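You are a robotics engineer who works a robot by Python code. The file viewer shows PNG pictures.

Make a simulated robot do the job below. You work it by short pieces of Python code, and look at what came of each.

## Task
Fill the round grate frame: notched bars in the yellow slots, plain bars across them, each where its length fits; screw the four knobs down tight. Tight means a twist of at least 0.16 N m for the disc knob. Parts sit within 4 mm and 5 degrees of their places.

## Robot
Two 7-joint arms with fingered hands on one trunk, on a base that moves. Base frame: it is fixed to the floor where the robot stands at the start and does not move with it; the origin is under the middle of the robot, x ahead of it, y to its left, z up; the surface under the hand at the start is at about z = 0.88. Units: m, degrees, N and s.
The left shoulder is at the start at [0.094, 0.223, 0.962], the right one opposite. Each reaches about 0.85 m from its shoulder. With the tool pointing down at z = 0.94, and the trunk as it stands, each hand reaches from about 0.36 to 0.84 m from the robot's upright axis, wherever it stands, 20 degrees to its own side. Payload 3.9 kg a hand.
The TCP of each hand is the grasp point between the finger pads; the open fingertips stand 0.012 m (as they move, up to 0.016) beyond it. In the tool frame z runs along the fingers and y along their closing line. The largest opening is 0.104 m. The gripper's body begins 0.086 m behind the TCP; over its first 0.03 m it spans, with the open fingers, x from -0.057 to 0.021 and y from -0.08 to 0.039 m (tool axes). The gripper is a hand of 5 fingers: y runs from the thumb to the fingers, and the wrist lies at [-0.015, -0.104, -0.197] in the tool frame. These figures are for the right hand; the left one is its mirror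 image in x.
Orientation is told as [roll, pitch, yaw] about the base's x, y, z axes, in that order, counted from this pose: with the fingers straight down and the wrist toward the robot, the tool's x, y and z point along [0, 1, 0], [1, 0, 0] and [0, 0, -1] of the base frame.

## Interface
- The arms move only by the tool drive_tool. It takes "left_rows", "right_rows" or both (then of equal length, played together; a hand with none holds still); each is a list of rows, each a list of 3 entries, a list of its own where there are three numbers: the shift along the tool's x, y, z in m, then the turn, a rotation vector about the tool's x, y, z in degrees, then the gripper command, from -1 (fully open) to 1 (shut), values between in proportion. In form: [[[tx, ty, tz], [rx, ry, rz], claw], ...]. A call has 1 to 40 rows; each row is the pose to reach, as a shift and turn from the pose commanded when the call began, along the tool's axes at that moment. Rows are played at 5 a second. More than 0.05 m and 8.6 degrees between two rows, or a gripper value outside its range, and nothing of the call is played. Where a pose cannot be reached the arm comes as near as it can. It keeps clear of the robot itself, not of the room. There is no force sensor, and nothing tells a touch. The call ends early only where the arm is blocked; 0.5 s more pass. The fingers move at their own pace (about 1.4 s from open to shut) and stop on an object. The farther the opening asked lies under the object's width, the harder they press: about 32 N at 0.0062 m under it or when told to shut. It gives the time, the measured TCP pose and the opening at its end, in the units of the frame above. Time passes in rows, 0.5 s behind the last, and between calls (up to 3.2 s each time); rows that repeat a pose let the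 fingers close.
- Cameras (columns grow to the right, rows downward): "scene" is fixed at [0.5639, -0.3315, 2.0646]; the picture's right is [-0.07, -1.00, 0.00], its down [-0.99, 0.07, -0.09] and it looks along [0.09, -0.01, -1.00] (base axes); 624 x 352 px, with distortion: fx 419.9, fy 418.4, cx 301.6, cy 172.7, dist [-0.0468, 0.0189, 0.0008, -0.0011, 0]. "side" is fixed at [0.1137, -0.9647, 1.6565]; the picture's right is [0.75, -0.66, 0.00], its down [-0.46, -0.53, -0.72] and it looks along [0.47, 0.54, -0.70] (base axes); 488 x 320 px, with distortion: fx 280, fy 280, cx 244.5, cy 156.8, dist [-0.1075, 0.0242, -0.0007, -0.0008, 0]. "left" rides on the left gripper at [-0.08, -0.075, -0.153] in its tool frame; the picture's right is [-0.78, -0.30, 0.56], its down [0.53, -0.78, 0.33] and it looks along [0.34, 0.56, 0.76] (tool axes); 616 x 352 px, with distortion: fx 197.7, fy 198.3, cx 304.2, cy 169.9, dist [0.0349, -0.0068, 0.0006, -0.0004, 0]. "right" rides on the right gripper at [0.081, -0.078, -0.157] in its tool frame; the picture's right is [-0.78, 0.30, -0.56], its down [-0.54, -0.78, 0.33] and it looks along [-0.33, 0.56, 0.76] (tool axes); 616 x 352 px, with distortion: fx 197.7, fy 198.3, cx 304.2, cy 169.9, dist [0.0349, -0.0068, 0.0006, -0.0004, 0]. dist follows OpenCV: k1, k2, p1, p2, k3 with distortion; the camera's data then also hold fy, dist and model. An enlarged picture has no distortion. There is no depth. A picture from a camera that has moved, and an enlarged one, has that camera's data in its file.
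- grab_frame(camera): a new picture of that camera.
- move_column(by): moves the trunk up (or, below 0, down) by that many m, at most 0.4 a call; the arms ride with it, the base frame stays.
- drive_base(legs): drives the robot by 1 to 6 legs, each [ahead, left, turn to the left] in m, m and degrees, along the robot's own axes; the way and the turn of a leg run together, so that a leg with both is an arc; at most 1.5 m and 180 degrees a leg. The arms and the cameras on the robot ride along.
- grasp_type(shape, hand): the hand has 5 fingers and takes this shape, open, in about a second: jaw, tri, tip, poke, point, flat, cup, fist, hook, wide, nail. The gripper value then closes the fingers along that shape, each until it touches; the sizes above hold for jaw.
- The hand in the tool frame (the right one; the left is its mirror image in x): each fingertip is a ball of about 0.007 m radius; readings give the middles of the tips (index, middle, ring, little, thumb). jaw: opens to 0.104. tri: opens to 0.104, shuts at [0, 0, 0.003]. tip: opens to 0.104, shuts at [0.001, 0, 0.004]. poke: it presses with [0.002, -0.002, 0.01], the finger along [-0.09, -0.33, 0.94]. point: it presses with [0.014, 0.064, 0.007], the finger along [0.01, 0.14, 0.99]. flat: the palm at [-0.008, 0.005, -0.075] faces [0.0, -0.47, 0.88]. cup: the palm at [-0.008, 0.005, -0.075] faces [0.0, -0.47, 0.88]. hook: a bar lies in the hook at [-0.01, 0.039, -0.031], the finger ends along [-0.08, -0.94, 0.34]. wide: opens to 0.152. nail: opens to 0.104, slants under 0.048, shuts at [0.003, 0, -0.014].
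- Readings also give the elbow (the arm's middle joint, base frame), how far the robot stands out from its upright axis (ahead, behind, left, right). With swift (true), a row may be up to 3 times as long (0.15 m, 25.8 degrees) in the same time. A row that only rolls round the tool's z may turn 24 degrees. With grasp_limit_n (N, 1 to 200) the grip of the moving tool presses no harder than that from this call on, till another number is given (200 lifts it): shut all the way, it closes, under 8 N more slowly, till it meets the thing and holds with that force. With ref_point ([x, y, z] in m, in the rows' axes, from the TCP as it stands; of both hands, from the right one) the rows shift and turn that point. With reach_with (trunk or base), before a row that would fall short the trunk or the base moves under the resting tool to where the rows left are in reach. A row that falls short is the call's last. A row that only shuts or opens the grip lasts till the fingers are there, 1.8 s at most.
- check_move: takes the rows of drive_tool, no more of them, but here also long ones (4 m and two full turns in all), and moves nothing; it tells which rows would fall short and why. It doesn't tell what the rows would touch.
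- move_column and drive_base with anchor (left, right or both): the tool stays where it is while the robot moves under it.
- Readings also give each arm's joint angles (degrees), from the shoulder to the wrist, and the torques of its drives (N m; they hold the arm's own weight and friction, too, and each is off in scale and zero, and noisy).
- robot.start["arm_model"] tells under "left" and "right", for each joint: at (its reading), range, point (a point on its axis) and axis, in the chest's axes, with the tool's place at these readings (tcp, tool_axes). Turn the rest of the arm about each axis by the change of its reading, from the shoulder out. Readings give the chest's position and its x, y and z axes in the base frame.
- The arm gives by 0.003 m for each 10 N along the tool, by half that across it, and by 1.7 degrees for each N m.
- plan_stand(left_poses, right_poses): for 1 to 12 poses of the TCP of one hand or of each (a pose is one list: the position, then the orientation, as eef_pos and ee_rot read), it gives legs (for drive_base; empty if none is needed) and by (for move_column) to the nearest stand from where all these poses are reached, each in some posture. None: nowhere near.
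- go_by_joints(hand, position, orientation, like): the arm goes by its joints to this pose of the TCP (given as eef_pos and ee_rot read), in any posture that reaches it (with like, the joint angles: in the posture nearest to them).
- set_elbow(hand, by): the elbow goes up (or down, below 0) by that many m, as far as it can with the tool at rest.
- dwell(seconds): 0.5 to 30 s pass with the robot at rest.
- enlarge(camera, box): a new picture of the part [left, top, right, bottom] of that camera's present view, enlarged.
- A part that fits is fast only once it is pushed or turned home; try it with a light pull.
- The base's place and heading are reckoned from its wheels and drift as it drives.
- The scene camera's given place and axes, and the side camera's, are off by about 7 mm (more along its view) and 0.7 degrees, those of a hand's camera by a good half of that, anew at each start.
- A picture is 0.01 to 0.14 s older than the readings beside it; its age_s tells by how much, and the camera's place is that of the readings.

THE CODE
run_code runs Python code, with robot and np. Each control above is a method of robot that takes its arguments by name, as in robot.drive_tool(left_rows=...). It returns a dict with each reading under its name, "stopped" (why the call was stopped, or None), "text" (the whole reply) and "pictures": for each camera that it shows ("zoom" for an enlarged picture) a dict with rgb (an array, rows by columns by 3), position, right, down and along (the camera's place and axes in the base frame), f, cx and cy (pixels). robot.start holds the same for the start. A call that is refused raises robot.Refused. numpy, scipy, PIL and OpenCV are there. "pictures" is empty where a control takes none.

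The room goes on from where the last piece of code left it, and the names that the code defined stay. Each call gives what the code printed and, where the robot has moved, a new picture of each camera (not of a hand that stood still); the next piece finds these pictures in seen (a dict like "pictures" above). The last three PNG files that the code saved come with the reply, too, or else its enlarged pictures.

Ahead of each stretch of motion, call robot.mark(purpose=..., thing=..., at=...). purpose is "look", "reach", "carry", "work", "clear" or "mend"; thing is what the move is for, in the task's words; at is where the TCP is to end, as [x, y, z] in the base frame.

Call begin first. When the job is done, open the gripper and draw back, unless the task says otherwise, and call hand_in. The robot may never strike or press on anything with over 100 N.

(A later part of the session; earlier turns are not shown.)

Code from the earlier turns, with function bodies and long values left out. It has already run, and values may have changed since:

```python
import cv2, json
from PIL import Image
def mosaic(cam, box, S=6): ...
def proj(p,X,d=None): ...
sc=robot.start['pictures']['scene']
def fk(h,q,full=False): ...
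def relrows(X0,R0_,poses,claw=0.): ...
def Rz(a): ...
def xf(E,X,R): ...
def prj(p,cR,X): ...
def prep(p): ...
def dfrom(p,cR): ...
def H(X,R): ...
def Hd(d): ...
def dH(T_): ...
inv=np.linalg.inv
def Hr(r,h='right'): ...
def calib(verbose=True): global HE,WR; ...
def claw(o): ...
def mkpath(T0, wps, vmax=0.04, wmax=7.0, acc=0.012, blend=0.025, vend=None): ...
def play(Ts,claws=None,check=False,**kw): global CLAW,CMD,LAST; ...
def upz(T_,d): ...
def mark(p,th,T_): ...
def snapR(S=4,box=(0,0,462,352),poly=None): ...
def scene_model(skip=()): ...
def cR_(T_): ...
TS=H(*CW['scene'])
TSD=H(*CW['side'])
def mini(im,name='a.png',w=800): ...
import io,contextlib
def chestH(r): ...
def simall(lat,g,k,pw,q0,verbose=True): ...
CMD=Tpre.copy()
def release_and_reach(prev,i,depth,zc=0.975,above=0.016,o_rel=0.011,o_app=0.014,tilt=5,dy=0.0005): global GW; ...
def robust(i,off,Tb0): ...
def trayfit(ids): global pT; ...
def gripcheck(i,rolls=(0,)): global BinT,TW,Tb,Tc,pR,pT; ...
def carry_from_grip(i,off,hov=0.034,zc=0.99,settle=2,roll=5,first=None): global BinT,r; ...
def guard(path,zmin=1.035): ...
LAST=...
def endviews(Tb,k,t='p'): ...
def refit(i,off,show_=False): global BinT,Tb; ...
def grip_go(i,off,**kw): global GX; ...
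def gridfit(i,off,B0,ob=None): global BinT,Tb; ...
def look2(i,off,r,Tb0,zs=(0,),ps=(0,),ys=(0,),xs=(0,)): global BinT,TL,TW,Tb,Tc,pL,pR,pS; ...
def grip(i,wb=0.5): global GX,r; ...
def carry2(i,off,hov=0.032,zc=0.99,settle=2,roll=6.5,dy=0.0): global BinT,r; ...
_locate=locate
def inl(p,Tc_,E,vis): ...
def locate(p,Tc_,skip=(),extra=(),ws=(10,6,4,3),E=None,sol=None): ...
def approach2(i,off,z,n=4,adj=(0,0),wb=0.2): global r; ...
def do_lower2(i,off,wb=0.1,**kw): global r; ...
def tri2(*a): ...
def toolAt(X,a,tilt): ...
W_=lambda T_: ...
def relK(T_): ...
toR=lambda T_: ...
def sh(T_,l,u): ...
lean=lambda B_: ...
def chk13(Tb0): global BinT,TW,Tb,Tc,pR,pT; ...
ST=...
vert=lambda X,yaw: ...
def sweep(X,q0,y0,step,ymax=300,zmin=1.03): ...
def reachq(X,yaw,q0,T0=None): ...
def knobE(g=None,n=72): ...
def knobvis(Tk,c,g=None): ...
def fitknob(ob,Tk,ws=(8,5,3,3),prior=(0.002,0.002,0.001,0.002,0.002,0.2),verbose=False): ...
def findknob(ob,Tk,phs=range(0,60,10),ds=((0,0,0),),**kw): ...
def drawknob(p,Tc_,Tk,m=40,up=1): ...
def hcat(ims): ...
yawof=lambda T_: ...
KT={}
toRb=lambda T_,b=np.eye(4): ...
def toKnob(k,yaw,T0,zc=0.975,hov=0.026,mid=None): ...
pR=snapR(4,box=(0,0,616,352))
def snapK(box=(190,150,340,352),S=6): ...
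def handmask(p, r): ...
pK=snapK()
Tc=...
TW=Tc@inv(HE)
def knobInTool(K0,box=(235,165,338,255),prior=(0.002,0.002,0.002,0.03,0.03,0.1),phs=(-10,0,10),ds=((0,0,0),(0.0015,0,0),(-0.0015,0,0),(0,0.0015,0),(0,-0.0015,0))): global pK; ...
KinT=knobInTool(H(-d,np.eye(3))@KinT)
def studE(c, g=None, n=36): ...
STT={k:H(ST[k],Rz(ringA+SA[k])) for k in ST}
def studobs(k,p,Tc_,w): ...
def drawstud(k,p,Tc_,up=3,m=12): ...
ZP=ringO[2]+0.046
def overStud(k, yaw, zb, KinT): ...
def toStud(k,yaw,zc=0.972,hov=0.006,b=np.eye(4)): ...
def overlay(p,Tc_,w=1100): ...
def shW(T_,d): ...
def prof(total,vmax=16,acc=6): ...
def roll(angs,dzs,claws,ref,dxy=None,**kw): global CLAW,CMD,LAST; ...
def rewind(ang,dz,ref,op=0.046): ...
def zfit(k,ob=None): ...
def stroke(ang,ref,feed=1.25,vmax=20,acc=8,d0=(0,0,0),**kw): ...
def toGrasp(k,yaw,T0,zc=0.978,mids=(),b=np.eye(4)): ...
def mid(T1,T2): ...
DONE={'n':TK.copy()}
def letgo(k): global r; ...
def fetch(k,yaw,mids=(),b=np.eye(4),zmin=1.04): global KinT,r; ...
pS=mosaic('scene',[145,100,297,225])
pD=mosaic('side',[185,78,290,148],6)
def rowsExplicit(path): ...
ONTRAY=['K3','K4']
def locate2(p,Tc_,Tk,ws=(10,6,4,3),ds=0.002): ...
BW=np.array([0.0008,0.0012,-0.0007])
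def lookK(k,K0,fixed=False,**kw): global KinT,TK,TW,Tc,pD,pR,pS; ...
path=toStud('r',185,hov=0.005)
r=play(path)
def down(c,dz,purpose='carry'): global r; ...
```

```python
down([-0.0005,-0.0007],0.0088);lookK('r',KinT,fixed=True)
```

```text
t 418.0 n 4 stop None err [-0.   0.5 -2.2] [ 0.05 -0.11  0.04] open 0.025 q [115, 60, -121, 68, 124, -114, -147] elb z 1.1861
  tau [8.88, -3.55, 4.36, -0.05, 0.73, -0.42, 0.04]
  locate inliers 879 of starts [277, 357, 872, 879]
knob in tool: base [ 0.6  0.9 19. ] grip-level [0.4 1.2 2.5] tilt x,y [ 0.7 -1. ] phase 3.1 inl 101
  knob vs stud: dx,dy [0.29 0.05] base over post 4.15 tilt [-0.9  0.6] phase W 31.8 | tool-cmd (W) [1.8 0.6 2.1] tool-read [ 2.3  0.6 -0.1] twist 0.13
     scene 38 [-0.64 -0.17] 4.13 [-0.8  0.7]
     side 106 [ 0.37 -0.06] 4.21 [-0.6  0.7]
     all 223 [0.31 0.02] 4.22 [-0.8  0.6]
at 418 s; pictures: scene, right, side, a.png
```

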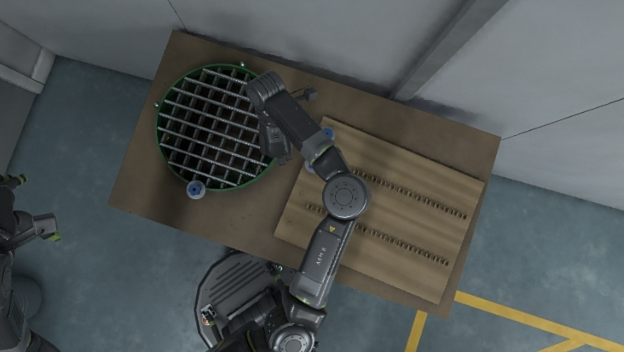

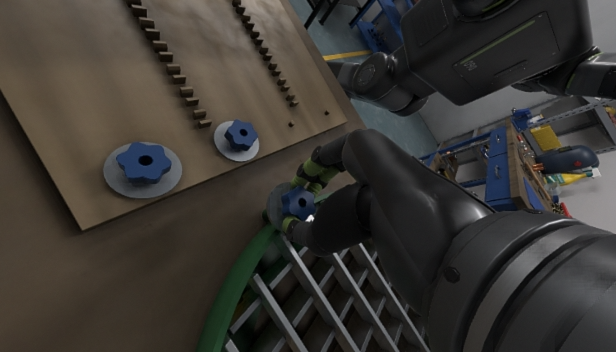

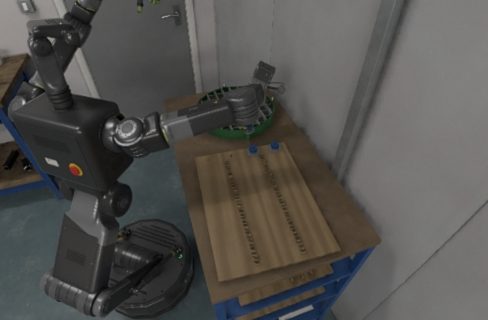

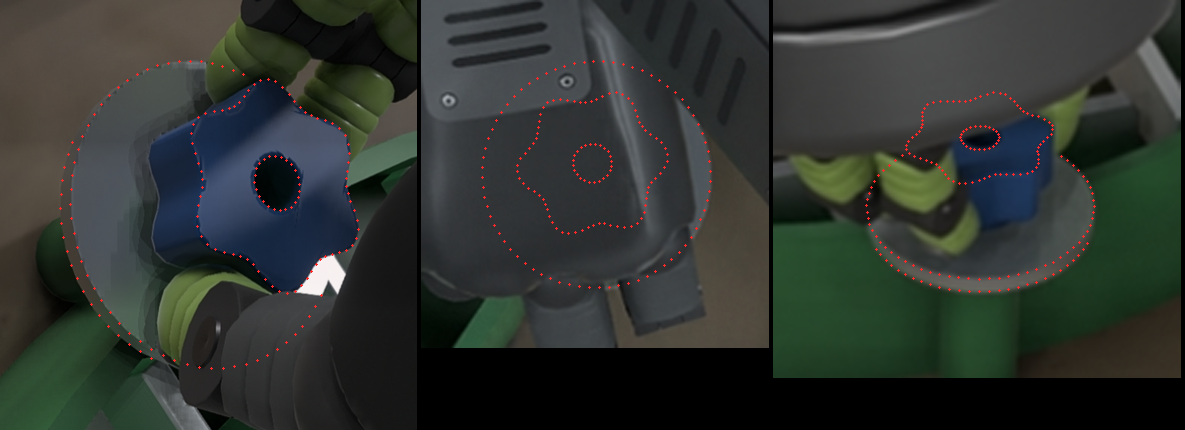

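```python
REF=[0.0005,0.001,0]
a=prof(277,18,5);mark('work','knob',CMD);r=roll(a,a/277*0.0008,1.0,REF)
lookK('r',KinT,fixed=True,phs=(-20,-10,0,10,20,30))
```

```text
t 422.3 n 19 stop None err [-1.1 -0.6 -2.7] [-0.1   0.05 -0.26] open 0.0245 q [118, 64, -118, 100, 83, -115, 153] elb z 1.1832 room [30.0, -310.0]
  tips [[8.6, 18.7, 4.5], [-8.5, 18.9, 3.6], [-0.1, -19.8, 3.0]] tau [7.98, -4.03, 4.88, -0.41, -0.03, -0.05, -0.01]
  locate inliers 964 of starts [236, 507, 953, 964]
knob in tool: base [ 1.6  1.1 18.7] grip-level [1.5 1.4 2.2] tilt x,y [ 0.5 -0.8] phase 0.2 inl 115
  knob vs stud: dx,dy [0.23 0.22] base over post 3.38 tilt [-0.5 -0.6] phase W 58.1 | tool-cmd (W) [0.7 0.9 1.8] tool-read [ 1.7  0.2 -0.9] twist -0.27
     scene 28 [0.09 0.9 ] 3.34 [-0.3 -0.5]
     side 62 [0.19 0.15] 3.49 [-0.5 -0.5]
     all 193 [0.24 0.22] 3.4 [-0.5 -0.6]
at 422 s; pictures: scene, right, side, a.png
```

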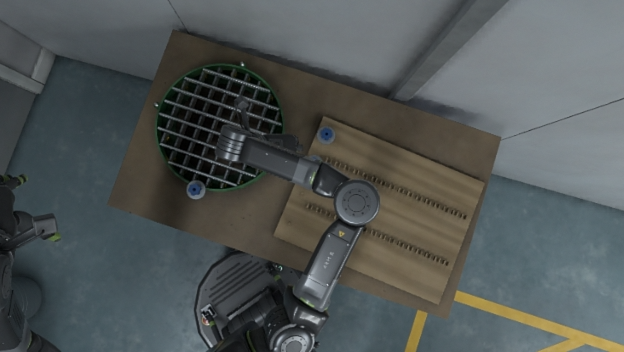

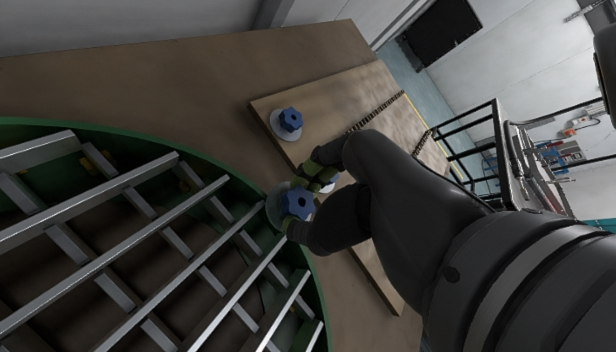

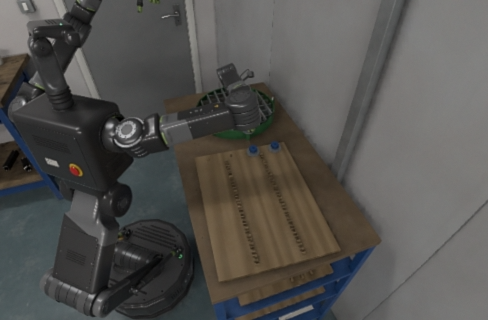

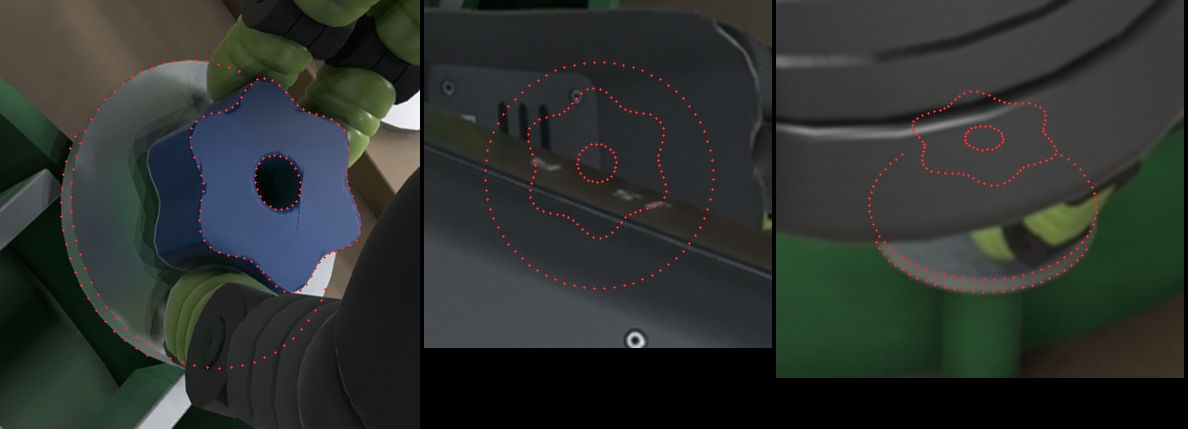

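```python
REF=[0.0005,0.0007,0]
mark('work','knob',CMD);r=rewind(283,-0.003,REF);r=stroke(283,REF,feed=1.2)
lookK('r',H([0,0,0.001],np.eye(3))@KinT,phs=(-20,-10,0,10,20,30))
```

```text
t 425.9 n 16 stop None err [ 0.2  0.4 -1.2] [-0.25 -0.21 -0.16] open 0.0459 q [114, 59, -119, 69, 121, -116, -151] elb z 1.1821 room [310.0, -20.0]
  tips [[9.0, 30.2, 4.2], [-9.4, 29.7, 4.5], [0.2, -31.1, 3.6]] tau [11.64, -3.27, 5.28, -0.1, 0.43, -0.44, 0.13]
t 431.0 n 18 stop None err [-0.2  1.2  0. ] [-0.    0.34  0.44] open 0.0227 q [118, 64, -118, 100, 83, -115, 153] elb z 1.1877 room [30.0, -310.0]
  tips [[8.3, 18.9, 4.5], [-9.5, 17.3, 4.0], [0.5, -19.5, 2.9]] tau [8.89, -4.2, 5.92, 0.27, 0.47, 0.0, -0.02]
  locate inliers 939 of starts [280, 564, 934, 939]
knob in tool: base [ 0.9  1.  20.2] grip-level [0.9 1.2 3.7] tilt x,y [ 0.1 -0.6] phase 44.8 inl 111
  knob vs stud: dx,dy [0.22 0.25] base over post 2.46 tilt [-0.4 -0.6] phase W 12.9 | tool-cmd (W) [1.3 0.7 0.4] tool-read [1.6 2.  0.4] twist 0.29
at 431 s; pictures: scene, side, a.png
```

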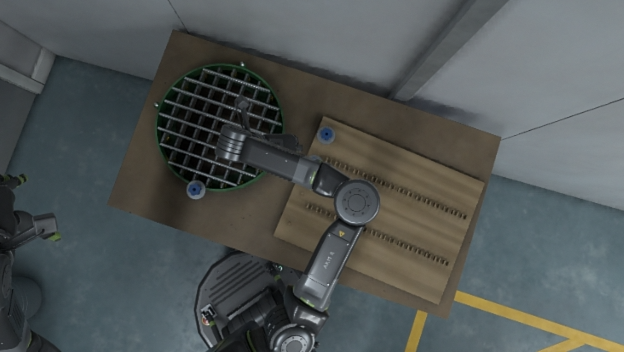

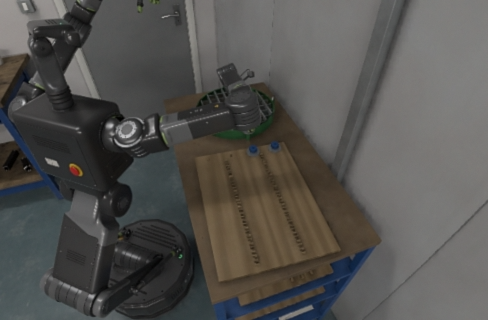

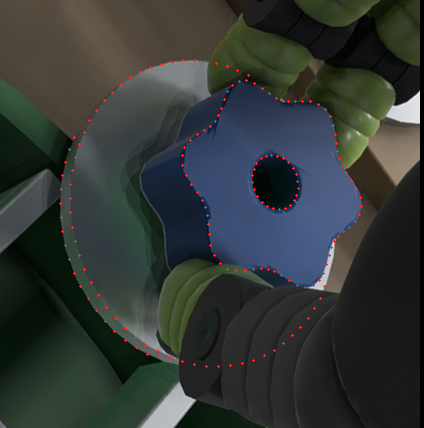

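```python
mark('work','knob',CMD);r=rewind(283,0.0005,REF);r=stroke(283,REF,feed=1.2)
lookK('r',KinT,phs=(-20,-10,0,10,20,30))
```

```text
t 435.7 n 16 stop None err [1.1 0.5 1.5] [-0.25  0.09 -0.46] open 0.0464 q [113, 59, -119, 69, 120, -115, -152] elb z 1.1827 room [310.0, -20.0]
  tips [[9.5, 29.2, 3.1], [-9.1, 30.4, 3.0], [0.5, -31.7, 2.8]] tau [11.16, -3.59, 5.7, -0.18, 0.52, -0.46, 0.15]
t 440.8 n 18 stop None err [-0.9  0.8  0.4] [-0.1   0.05 -0.16] open 0.0237 q [116, 64, -116, 100, 82, -116, 153] elb z 1.181 room [30.0, -310.0]
  tips [[9.8, 18.5, 4.4], [-9.2, 17.9, 4.5], [1.6, -19.9, 3.1]] tau [10.23, -4.24, 6.69, -0.67, -0.72, -0.44, 0.19]
  locate inliers 955 of starts [254, 485, 815, 955]
knob in tool: base [ 1.2  1.4 19. ] grip-level [1.  1.6 2.5] tilt x,y [ 0.7 -1. ] phase 23.0 inl 112
  knob vs stud: dx,dy [0.29 0.24] base over post 1.44 tilt [-0.8 -0.7] phase W 35.1 | tool-cmd (W) [ 1.1  1.1 -0.4] tool-read [ 2.1  1.9 -0. ] twist -0.13
at 441 s; pictures: scene, side, a.png
```

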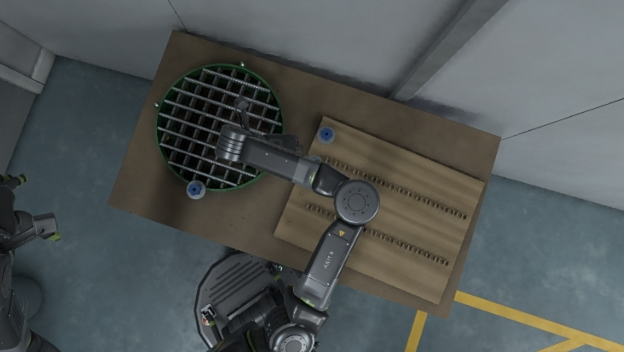

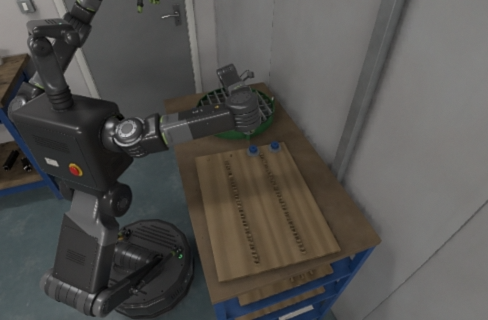

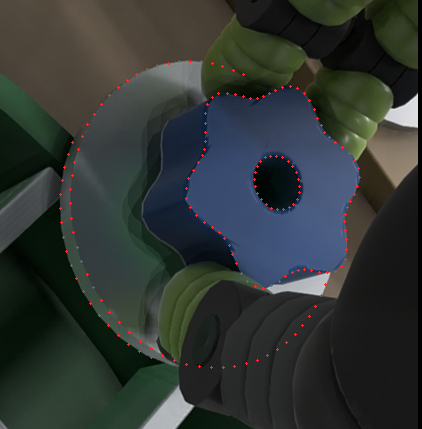

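```python
mark('work','knob',CMD);r=rewind(288,-0.0004,REF);r=stroke(265,REF,feed=1.2,acc=7,grasp_limit_n=25)
lookK('r',KinT,phs=(-20,-10,0,10,20,30))
```

```text
t 445.5 n 16 stop None err [-1.1 -0.3  0.7] [-0.35  0.08 -0.16] open 0.0452 q [116, 58, -123, 71, 120, -115, -155] elb z 1.1889 room [320.0, -20.0]
  tips [[9.1, 30.1, 3.7], [-8.8, 30.7, 4.5], [0.3, -31.0, 3.0]] tau [11.44, -4.08, 4.87, -0.78, 0.52, -0.45, 0.09]
t 450.5 n 17 stop None err [-1.1  0.7  0.5] [-0.08  0.15 -0.36] open 0.0201 q [119, 69, -117, 110, 71, -110, 134] elb z 1.1779 room [50.0, -280.0]
  tips [[9.9, 17.9, 4.2], [-7.8, 17.9, 4.0], [-5.4, -18.3, 2.0]] tau [8.72, -5.72, 6.99, 0.86, 0.19, 0.27, 0.37]
  locate inliers 1178 of starts [370, 643, 1161, 1178]
knob in tool: base [ 1.2  1.  19.7] grip-level [1.2 1.2 3.2] tilt x,y [ 0.2 -0.8] phase 49.9 inl 111
  knob vs stud: dx,dy [0.18 0.16] base over post 0.5 tilt [-0.2 -0.7] phase W 31.6 | tool-cmd (W) [ 0.9  0.3 -0.1] tool-read [1.7 1.4 0.4] twist -0.44
at 450 s; pictures: scene, right, side, a.png
```

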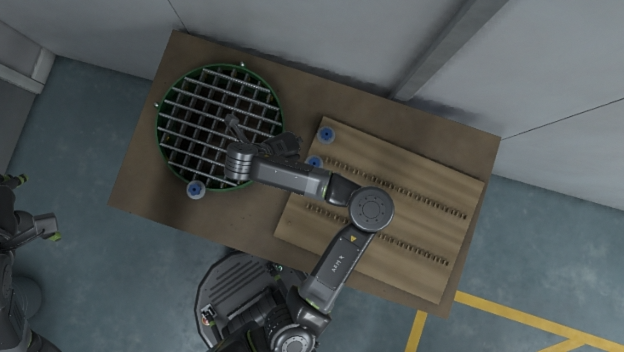

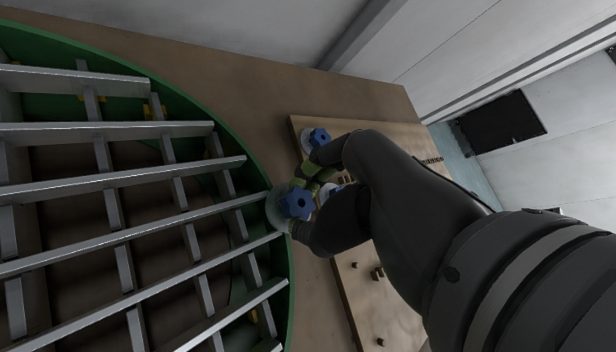

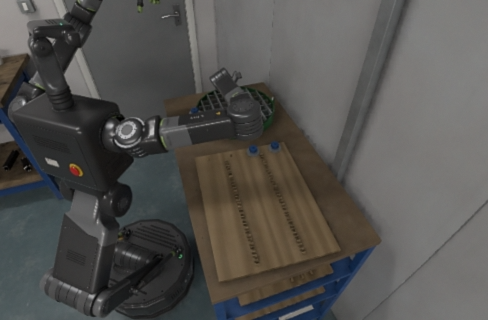

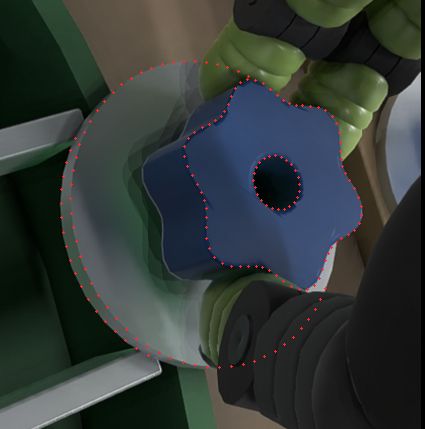

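```python
mark('work','knob',CMD);r=roll(np.array([5,11,14.]),[0,0,0],1.0,REF)
lookK('r',KinT,phs=(-20,-10,0,10))
```

```text
t 451.6 n 3 stop None err [-5.   2.1  0.7] [ 0.01 -0.15 -0.16] open 0.0192 q [116, 66, -116, 105, 77, -115, 146] elb z 1.1803 room [40.0, -300.0]
  tips [[8.0, 18.8, 3.9], [-8.0, 12.9, 3.5], [-2.5, -17.7, 2.0]] tau [11.17, -5.87, 8.86, -1.95, -1.83, 1.3, 0.72]
  locate inliers 998 of starts [242, 634, 997, 998]
knob in tool: base [ 7.2 -1.7 15.3] grip-level [ 6.  -0.7 -1.1] tilt x,y [ 4.1 -3.6] phase 43.9 inl 35
  knob vs stud: dx,dy [0.44 1.91] base over post 4.56 tilt [-3.5 -3.7] phase W 23.4 | tool-cmd (W) [-4.3 -1.1 -0.5] tool-read [0.4 1.6 0.2] twist -0.24
at 452 s; pictures: scene, right, side, a.png
```

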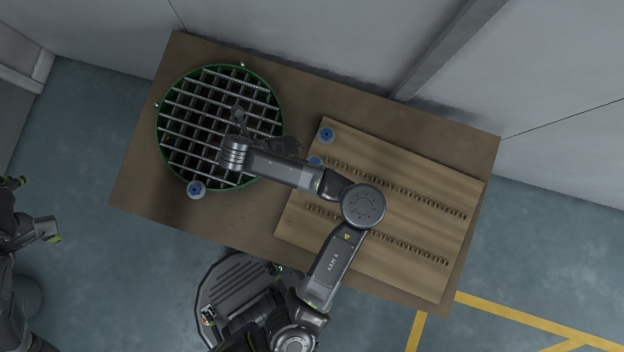

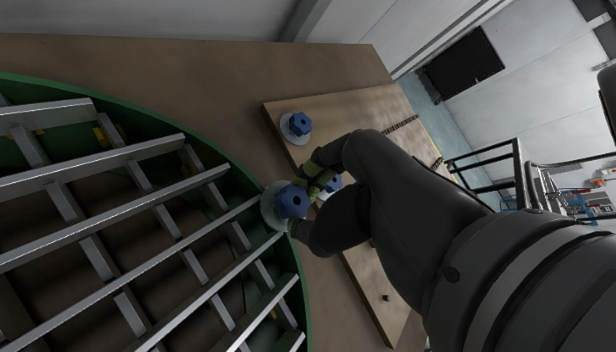

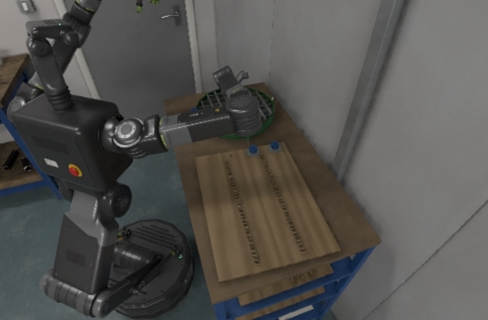

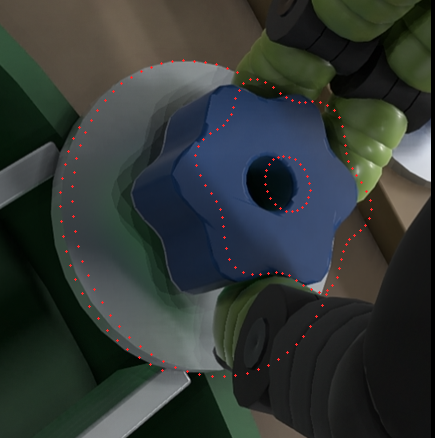

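```python
K0=inv(TW)@H(np.r_[ST['r'][:2],ZP+0.0005],Rz(25))
KinT=knobInTool(K0,phs=(-20,-10,0,10,20,30));TK=TW@KinT
print(np.round((TK[:2,3]-ST['r'][:2])*1e3,2),round((TK[2,3]-ZP)*1e3,2),np.round(np.degrees(TK[:2,2]),1),round(yawof(TK)%60,1))
mini(drawknob(pK,HE,KinT,80,2),'a.png',700)
```

```text
knob in tool: base [ 6.7 -0.2 19.1] grip-level [6.6 0.1 2.6] tilt x,y [ 0.5 -0.9] phase 35.5 inl 116
[0.2  0.28] 0.77 [-0.2 -0.6] 31.7
at 452 s; pictures: a.png
```

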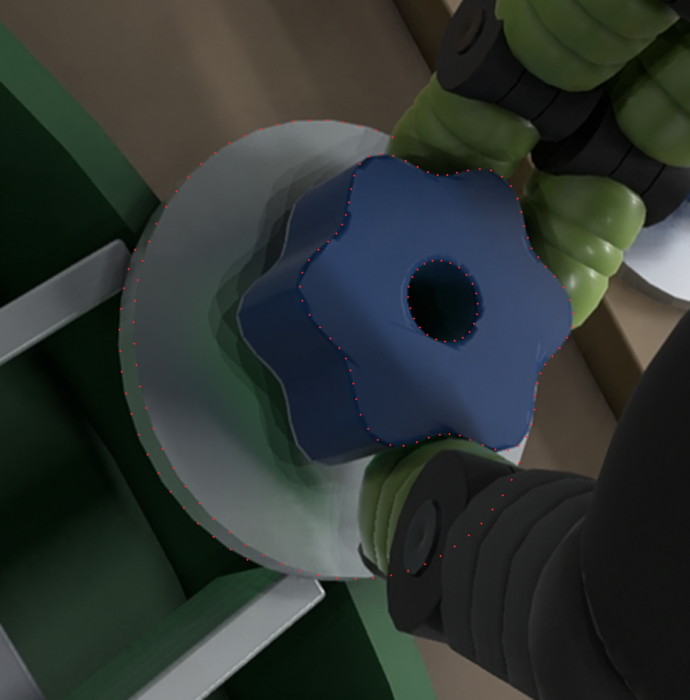

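```python
tauA=np.array(LAST['right_joint torques']);qA=np.array(LAST['right_joint angles'])
mark('work','knob',CMD);a=np.array([0,-9,-26,-35.])
r=roll(a,[0]*4,claw(0.046),REF,dxy=np.array([[0,0],[0.0005,0],[0.0015,0],[0.0018,0]])@np.eye(2))
lookK('r',inv(WR@CMD)@H(np.r_[ST['r'][:2],ZP+0.0005],Rz(31.7)))
```

```text
t 453.9 n 4 stop None err [ 0.1  0.7 -0.8] [ 0.04 -0.14 -0.16] open 0.046 q [123, 75, -120, 117, 62, -103, 115] elb z 1.1649 room [70.0, -260.0]
  tips [[9.3, 30.1, 4.3], [-9.3, 29.8, 4.0], [0.3, -30.8, 2.7]] tau [6.85, -5.18, 6.72, 0.44, -0.62, -0.18, 0.09]
  locate inliers 1408 of starts [489, 746, 1404, 1408]
knob in tool: base [-1.6  1.3 19.8] grip-level [-1.8  1.5  3.3] tilt x,y [ 0.8 -0.6] phase 10.3 inl 130
  knob vs stud: dx,dy [0.14 0.23] base over post 0.41 tilt [-0.  -0.9] phase W 31.9 | tool-cmd (W) [ 1.1  2.  -0.2] tool-read [ 0.6  2.4 -1. ] twist -0.24
at 454 s; pictures: scene, right, side, a.png
```

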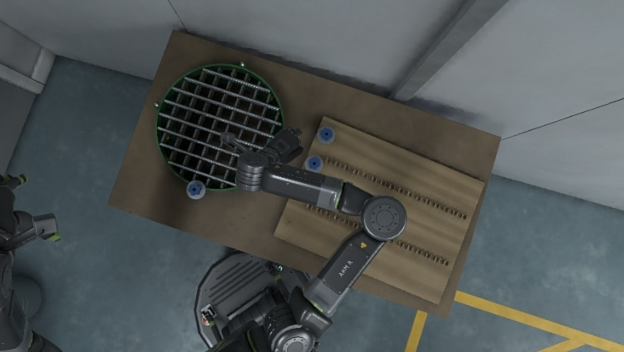

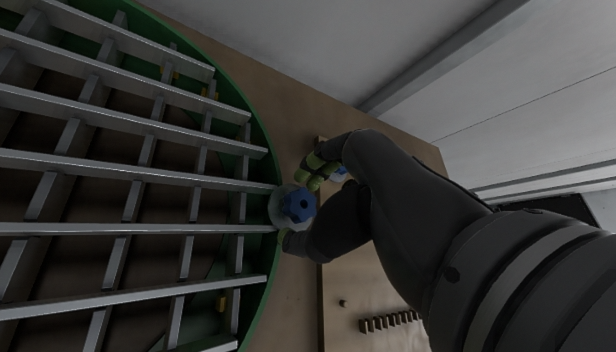

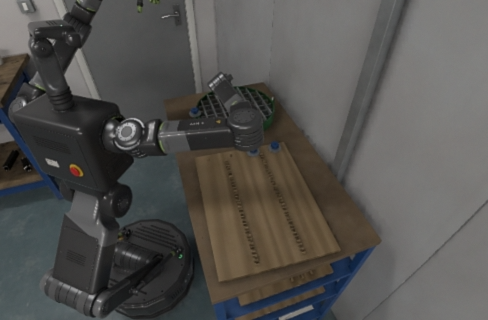

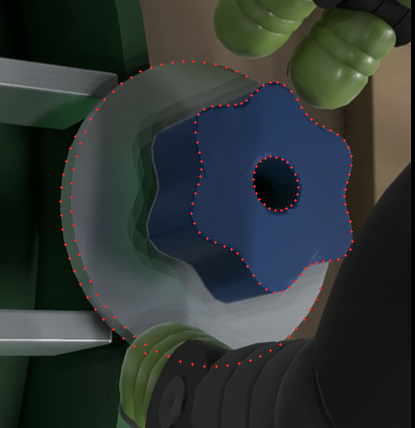

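```python
REF=[-0.0017,0.004,0]
mark('work','knob',CMD);r=roll(np.array([0,5,13,21,25.]),[0]*5,1.0,REF,grasp_limit_n=25)
tauB=np.array(r['right_joint torques'])
lookK('r',inv(WR@CMD)@H(np.r_[ST['r'][:2]-[0.001,0.002],ZP+0.0005],Rz(30)))
```

```text
t 456.4 n 5 stop None err [ 3.   0.1 -0.7] [-0.08  0.65 -0.86] open 0.0196 q [119, 68, -117, 108, 72, -111, 137] elb z 1.178 room [50.0, -290.0]
  tips [[8.6, 14.2, 3.2], [-9.3, 19.7, 4.4], [-4.1, -20.2, 1.8]] tau [7.67, -2.09, 4.25, 1.47, 0.93, -2.0, 0.03]
  locate inliers 1178 of starts [296, 561, 1171, 1178]
knob in tool: base [-5.6  1.6 19.1] grip-level [-6.1  1.4  2.6] tilt x,y [1.6 0.6] phase 46.5 inl 65
  knob vs stud: dx,dy [1.09 0.14] base over post 0.95 tilt [-2.2  0.1] phase W 31.4 | tool-cmd (W) [ 4.5  2.9 -0.3] tool-read [ 1.6  2.1 -1. ] twist -0.84
at 456 s; pictures: scene, right, side, a.png
```

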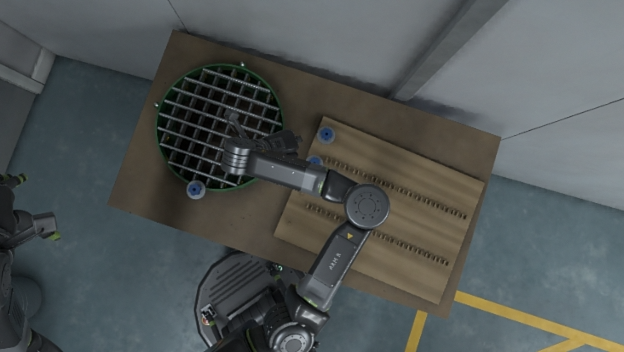

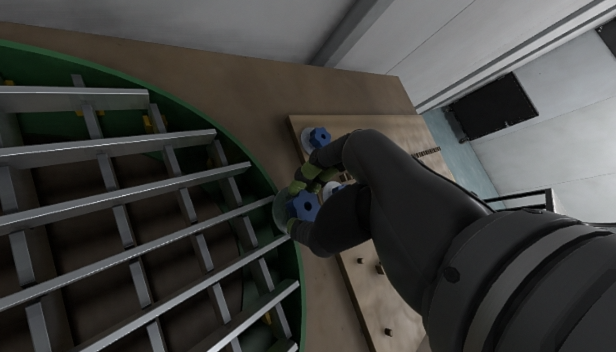

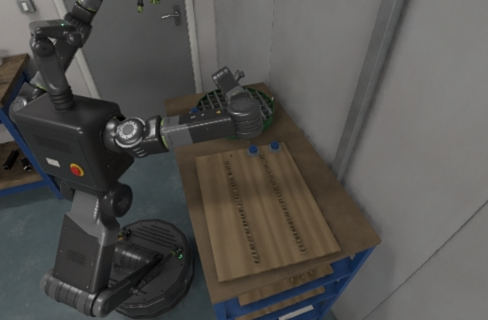

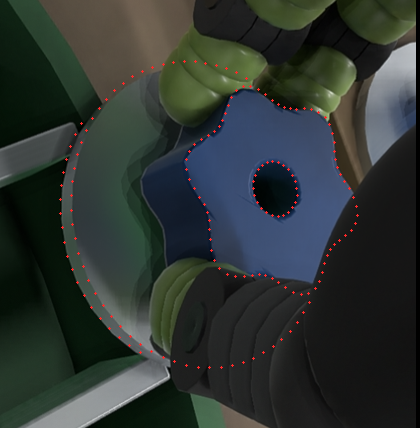

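```python
qB=np.array(LAST['right_joint angles']);letgo('r');tau0=np.array(r['right_joint torques']);print(tau0,tauB)
def wrench(q,dtau,k,sig=np.array([0.9,0.9,0.7,0.7,0.15,0.15,0.06]),Ferr=None):
    CH_=chestH(LAST);x,R,p,a=fk('right',np.array(q,float),True);p=p@CH_[:3,:3].T+CH_[:3,3];a=a@CH_[:3,:3].T
    c=(inv(WR)@np.r_[ST[k][:2],ZP+0.0165,1])[:3];Rt=CH_[:3,:3]@R
    J=np.vstack([np.cross(a,c-p).T,a.T]);A=(np.kron(np.eye(2),Rt.T)@J).T   # wrench on the knob, tool axes
    Pm=np.diag(1/np.array([30,30,6,0.08,0.08,10])**2);Aw=A/sig[:,None];C=inv(Aw.T@Aw+Pm);w=C@Aw.T@(dtau/sig)
    print('  F',np.round(w[:3],1),'M',np.round(w[3:],3),'sd Mz %.3f'%np.sqrt(C[5,5]),'resid',np.round(dtau-A@w,2));return A
A_=wrench(qB,tauB-tau0,'r');print(A_.round(3))
wrench(qA,tauA-tau0,'r');wrench([119,69,-117,110,71,-110,134],np.array([8.72,-5.72,6.99,0.86,0.19,0.27,0.37])-tau0,'r')
print('knob 1');wrench([121,56,-119,129,60,-63,79],np.array([9.7,-1.05,5.92,-2.23,-0.93,-0.69,0.43])-np.array([9.67,-3.11,6.01,-0.47,-0.57,0.26,0.13]),'n')
lookK('r',inv(WR@CMD)@H(np.r_[ST['r'][:2]-[0.001,0.002],ZP+0.0005],Rz(30)))
```

```text
t 457.9 n 1 stop None err [-0.3 -0.2  1.7] [ 0.02  0.15 -0.26] open 0.0471 q [119, 68, -117, 108, 72, -112, 137] elb z 1.1748
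[ 9.04 -4.5   5.92  0.03 -0.38 -0.39  0.08] [ 7.67 -2.09  4.25  1.47  0.93 -2.    0.03]
  F [-8.6  0.9 -0.3] M [-0.001  0.01   0.318] sd Mz 0.088 resid [ 0.14  0.54 -0.02  0.67 -0.02  0.01  0.  ]
[[ 0.185 -0.039 -0.372  0.218  0.976  0.005]
 [-0.155  0.306  0.097  0.39  -0.092  0.916]
 [ 0.18  -0.161 -0.265  0.535  0.833 -0.144]
 [-0.149 -0.217  0.038 -0.013 -0.162 -0.987]
 [-0.167 -0.128  0.079  0.638 -0.761  0.116]
 [ 0.155 -0.154  0.069  0.728  0.548 -0.413]
 [ 0.038  0.012 -0.009  0.     0.602  0.799]]
  F [10.1 -3.8 -1.1] M [ 0.011 -0.006  0.441] sd Mz 0.092 resid [-0.26  0.57  0.58 -0.39  0.02  0.01 -0.01]
  F [ 0.8 -4.9  0.1] M [-0.004  0.002  0.413] sd Mz 0.089 resid [-0.56 -0.03  0.3   0.2  -0.02 -0.01  0.  ]
knob 1
  F [-3.4  1.6 -0.4] M [-0.002  0.005  0.488] sd Mz 0.084 resid [-0.45  0.62  0.29  0.07 -0.01  0.01 -0.  ]
  locate inliers 1131 of starts [312, 556, 1119, 1131]
knob in tool: base [-2.5  0.7 19.1] grip-level [-2.6  0.8  2.6] tilt x,y [ 0.3 -0.6] phase 45.6 inl 131
  knob vs stud: dx,dy [0.17 0.26] base over post 0.69 tilt [-0.2 -0.6] phase W 31.7 | tool-cmd (W) [ 1.1  1.2 -0.5] tool-read [1.4 1.1 1.2] twist -0.27
at 458 s; pictures: scene, right, side, a.png
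```

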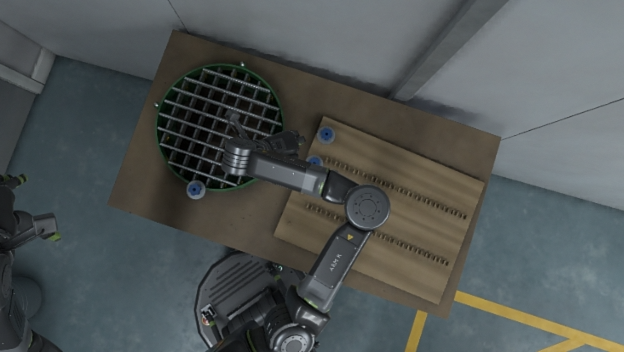

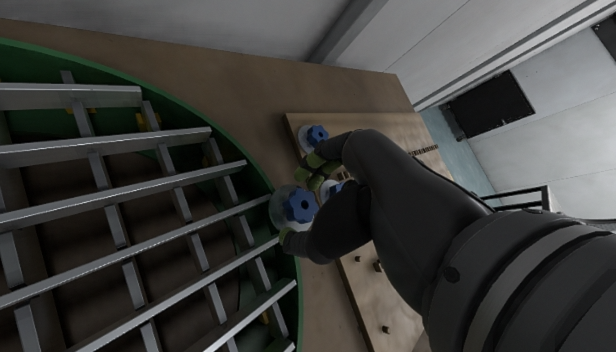

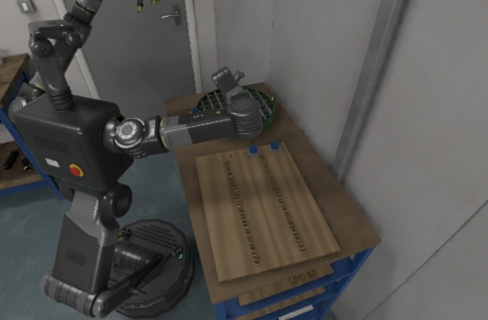

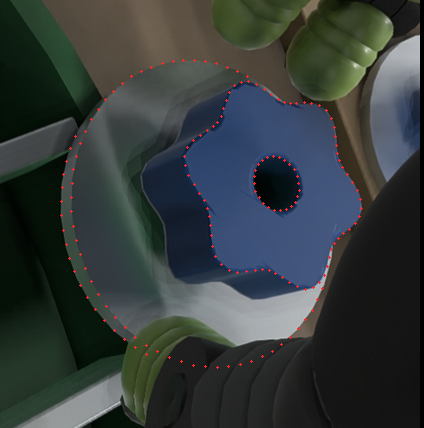

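```python
DONE['r']=TK.copy()
pA=mosaic('scene',[0,0,624,352],2);Image.fromarray(pA['rgb']).save('a.png')
pB=mosaic('side',[0,0,488,320],2);Image.fromarray(pB['rgb']).save('b.png')
print(pA['rgb'].shape,pA['f'],pA['cx'],pA['cy'])
```

```text
(704, 1248, 3) 839.8 603.2 345.4
at 458 s; pictures: a.png, b.png
```

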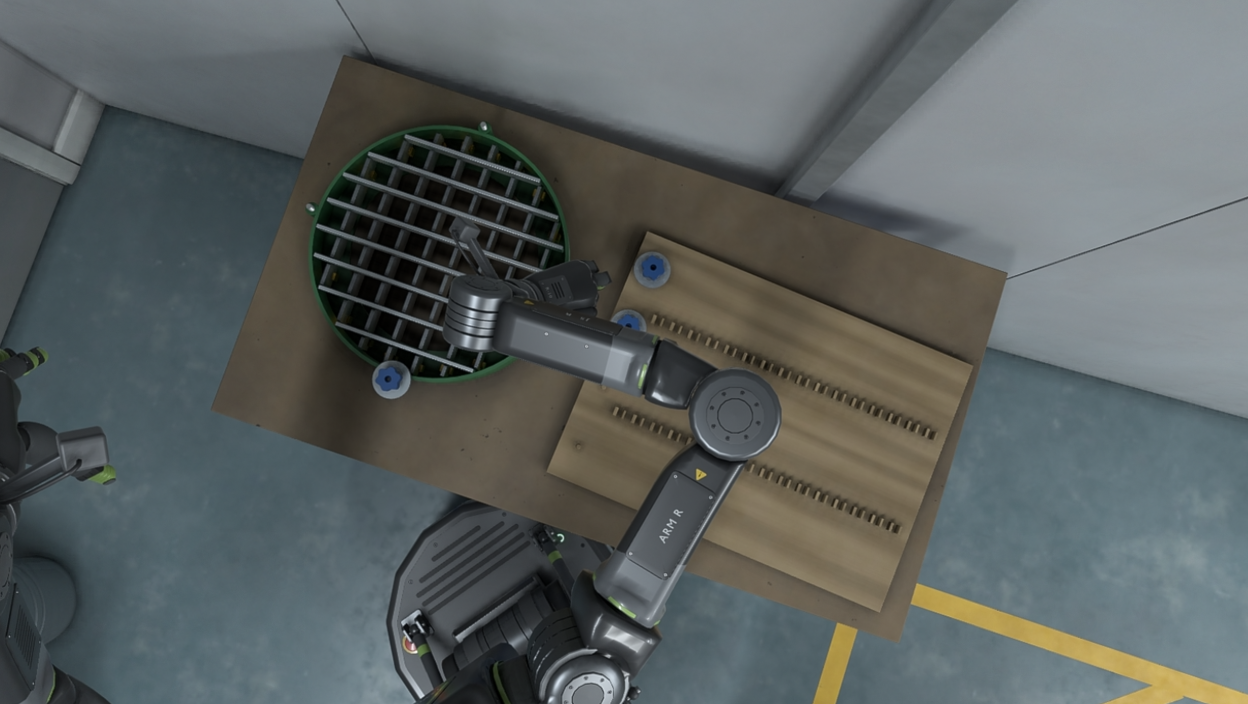

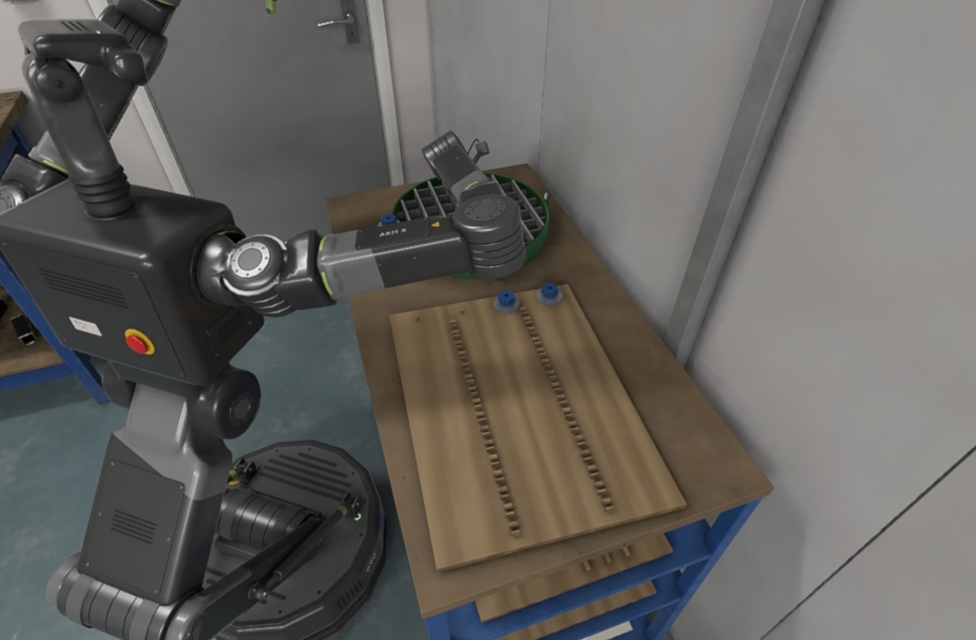

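```python
def bp(p,T_,uv,z):
    v=T_[:3,:3]@np.array([(uv[0]-p['cx'])/p['f'],(uv[1]-p['cy'])/p['f'],1]);return T_[:3,3]+v*(z-T_[2,3])/v[2]
wl=np.array([bp(pA,TS,u,0)[:2] for u in((105,105),(303,158),(988,347),(1247,418))]);print('wall',wl)
tb=np.array([bp(pA,TS,u,0.8746)[:2] for u in((344,56),(1007,273),(899,640),(212,408))]);print('table',tb)
lw=np.array([bp(pA,TS,u,0)[:2] for u in((105,105),(68,185),(5,340))]);print('left wall',lw)
tw=(wl[0]-wl[-1]);tw/=np.linalg.norm(tw);nw=np.array([tw[1],-tw[0]]);print('normal',nw,np.degrees(np.arctan2(nw[1],nw[0])),'wall d',wl@nw,'table d',tb@nw,'Sf',ST['f'][:2]@nw,'Sl',ST['l'][:2]@nw,'left wall t',lw@tw,'table t',tb@tw,'Sf t',ST['f'][:2]@tw)
# pillar from two views
def ray(p,T_,uv):
    v=T_[:3,:3]@np.array([(uv[0]-p['cx'])/p['f'],(uv[1]-p['cy'])/p['f'],1]);return T_[:3,3],v
for u in((793,197),(815,200),(778,193),(953,0),(1017,0),(932,0)):
    c,v=ray(pA,TS,u);s=((wl@nw).mean()-0.03-c[:2]@nw)/(v[:2]@nw);X=c+s*v;print(u,X.round(3),X[:2]@tw)
print('base',np.array([0.1385,-0.1083])@nw,np.array([0.1385,-0.1083])@tw)
```

```text
wall [[ 1.4462  0.8453]
 [ 1.2704  0.3562]
 [ 0.6574 -1.3084]
 [ 0.4306 -1.9273]]
table [[ 1.1209  0.0001]
 [ 0.7232 -0.9335]
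 [ 0.2229 -0.7204]
 [ 0.622   0.2143]]
left wall [[1.4462 0.8453]
 [1.2477 0.9437]
 [0.8708 1.1085]]
normal [ 0.939 -0.344] -20.117719374889383 wall d [1.0673 1.0704 1.0673 1.0673] table d [1.0525 1.0001 0.4571 0.5103] Sf 0.9906758413815182 Sl 0.8155270481961394 left wall t [1.2912 1.3153 1.3403] table t [ 0.3856 -0.6278 -0.5998  0.4151] Sf t 0.14774430923341
(793, 197) [ 0.869 -0.647  0.835] -0.3083149720843723
(815, 200) [ 0.858 -0.675  0.849] -0.3387403239080784
(778, 193) [ 0.877 -0.625  0.835] -0.2851359523848924
(953, 0) [ 0.872 -0.636  1.428] -0.2971887262451545
(1017, 0) [ 0.858 -0.675  1.449] -0.33851792712524675
(932, 0) [ 0.877 -0.623  1.42 ] -0.2829998248881529
base 0.1672996240594603 -0.05405530306605673
at 458 s; pictures: none, as the robot has not moved
```

```python
def seam(p,a,b,n=25,w=8):
    g=p['rgb'].astype(np.float32).mean(2);g=cv2.GaussianBlur(g,(0,0),0.8);a=np.array(a,float);b=np.array(b,float);t=(b-a)/np.linalg.norm(b-a);nn=np.array([-t[1],t[0]]);P=[]
    for s in np.linspace(0,1,n):
        c=a+s*(b-a);o=np.arange(-w,w+0.01,0.25);q=(c+o[:,None]*nn).astype(np.float32);v=cv2.remap(g,q[None,:,0],q[None,:,1],cv2.INTER_LINEAR)[0];P.append(c+o[v.argmin()]*nn)
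    return np.array(P)
def vline(obs):
    A=[];bb=[]
    for p,T_,P in obs:
        az=[]
        for uv in P:
            c,v=ray(p,T_,uv);az.append(np.arctan2(v[1],v[0]))
        az=np.array(az);m=np.median(az);n_=np.array([-np.sin(m),np.cos(m)]);A.append(n_);bb.append(n_@c[:2]);print('   az spread',np.round(np.degrees(np.percentile(az,[15,85])-m),2))
    return np.linalg.lstsq(np.array(A),np.array(bb),rcond=None)[0]
X1=vline([(pA,TS,seam(pA,(341,6),(369,51))),(pB,TSD,seam(pB,(547,20),(540,150)))]);X2=vline([(pA,TS,seam(pA,(1020,274),(1235,202))),(pB,TSD,seam(pB,(965,455),(800,603)))])
print(X1,X2,X1@nw,X2@nw)
uv=proj(sc,ST['r']+[0,0,0.08],dfrom(sc,cR_(TS)));x0=int(uv[0]-52);y0=int(uv[1]-40)
pH=mosaic('scene',[x0,y0,x0+104,y0+80]);im=pH['rgb'].copy()
for z,col in((-0.03,(255,0,0)),(-0.07,(0,255,0))):
    for R_ in(0.05,0.06,0.07):
        for th in np.radians(np.arange(0,360,4)):
            q_=prj(pH,cR_(TS),(TW@[R_*np.cos(th),R_*np.sin(th),z,1])[:3]);cv2.circle(im,(int(q_[0]),int(q_[1])),1,col,-1)
mini(cv2.resize(im,None,fx=1.6,fy=1.6),'a.png',1100)
pL=mosaic('left',[0,0,616,352],2);mini(pL['rgb'],'b.png',1232)
```

```text
az spread [-0.01  0.03]
   az spread [-0.3   0.03]
   az spread [-0.    0.01]
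   az spread [-0.02  0.02]
[ 1.1286 -0.0345] [ 0.7485 -1.0673] 1.071555705470151 1.0698974957813314
at 458 s; pictures: a.png, b.png
```

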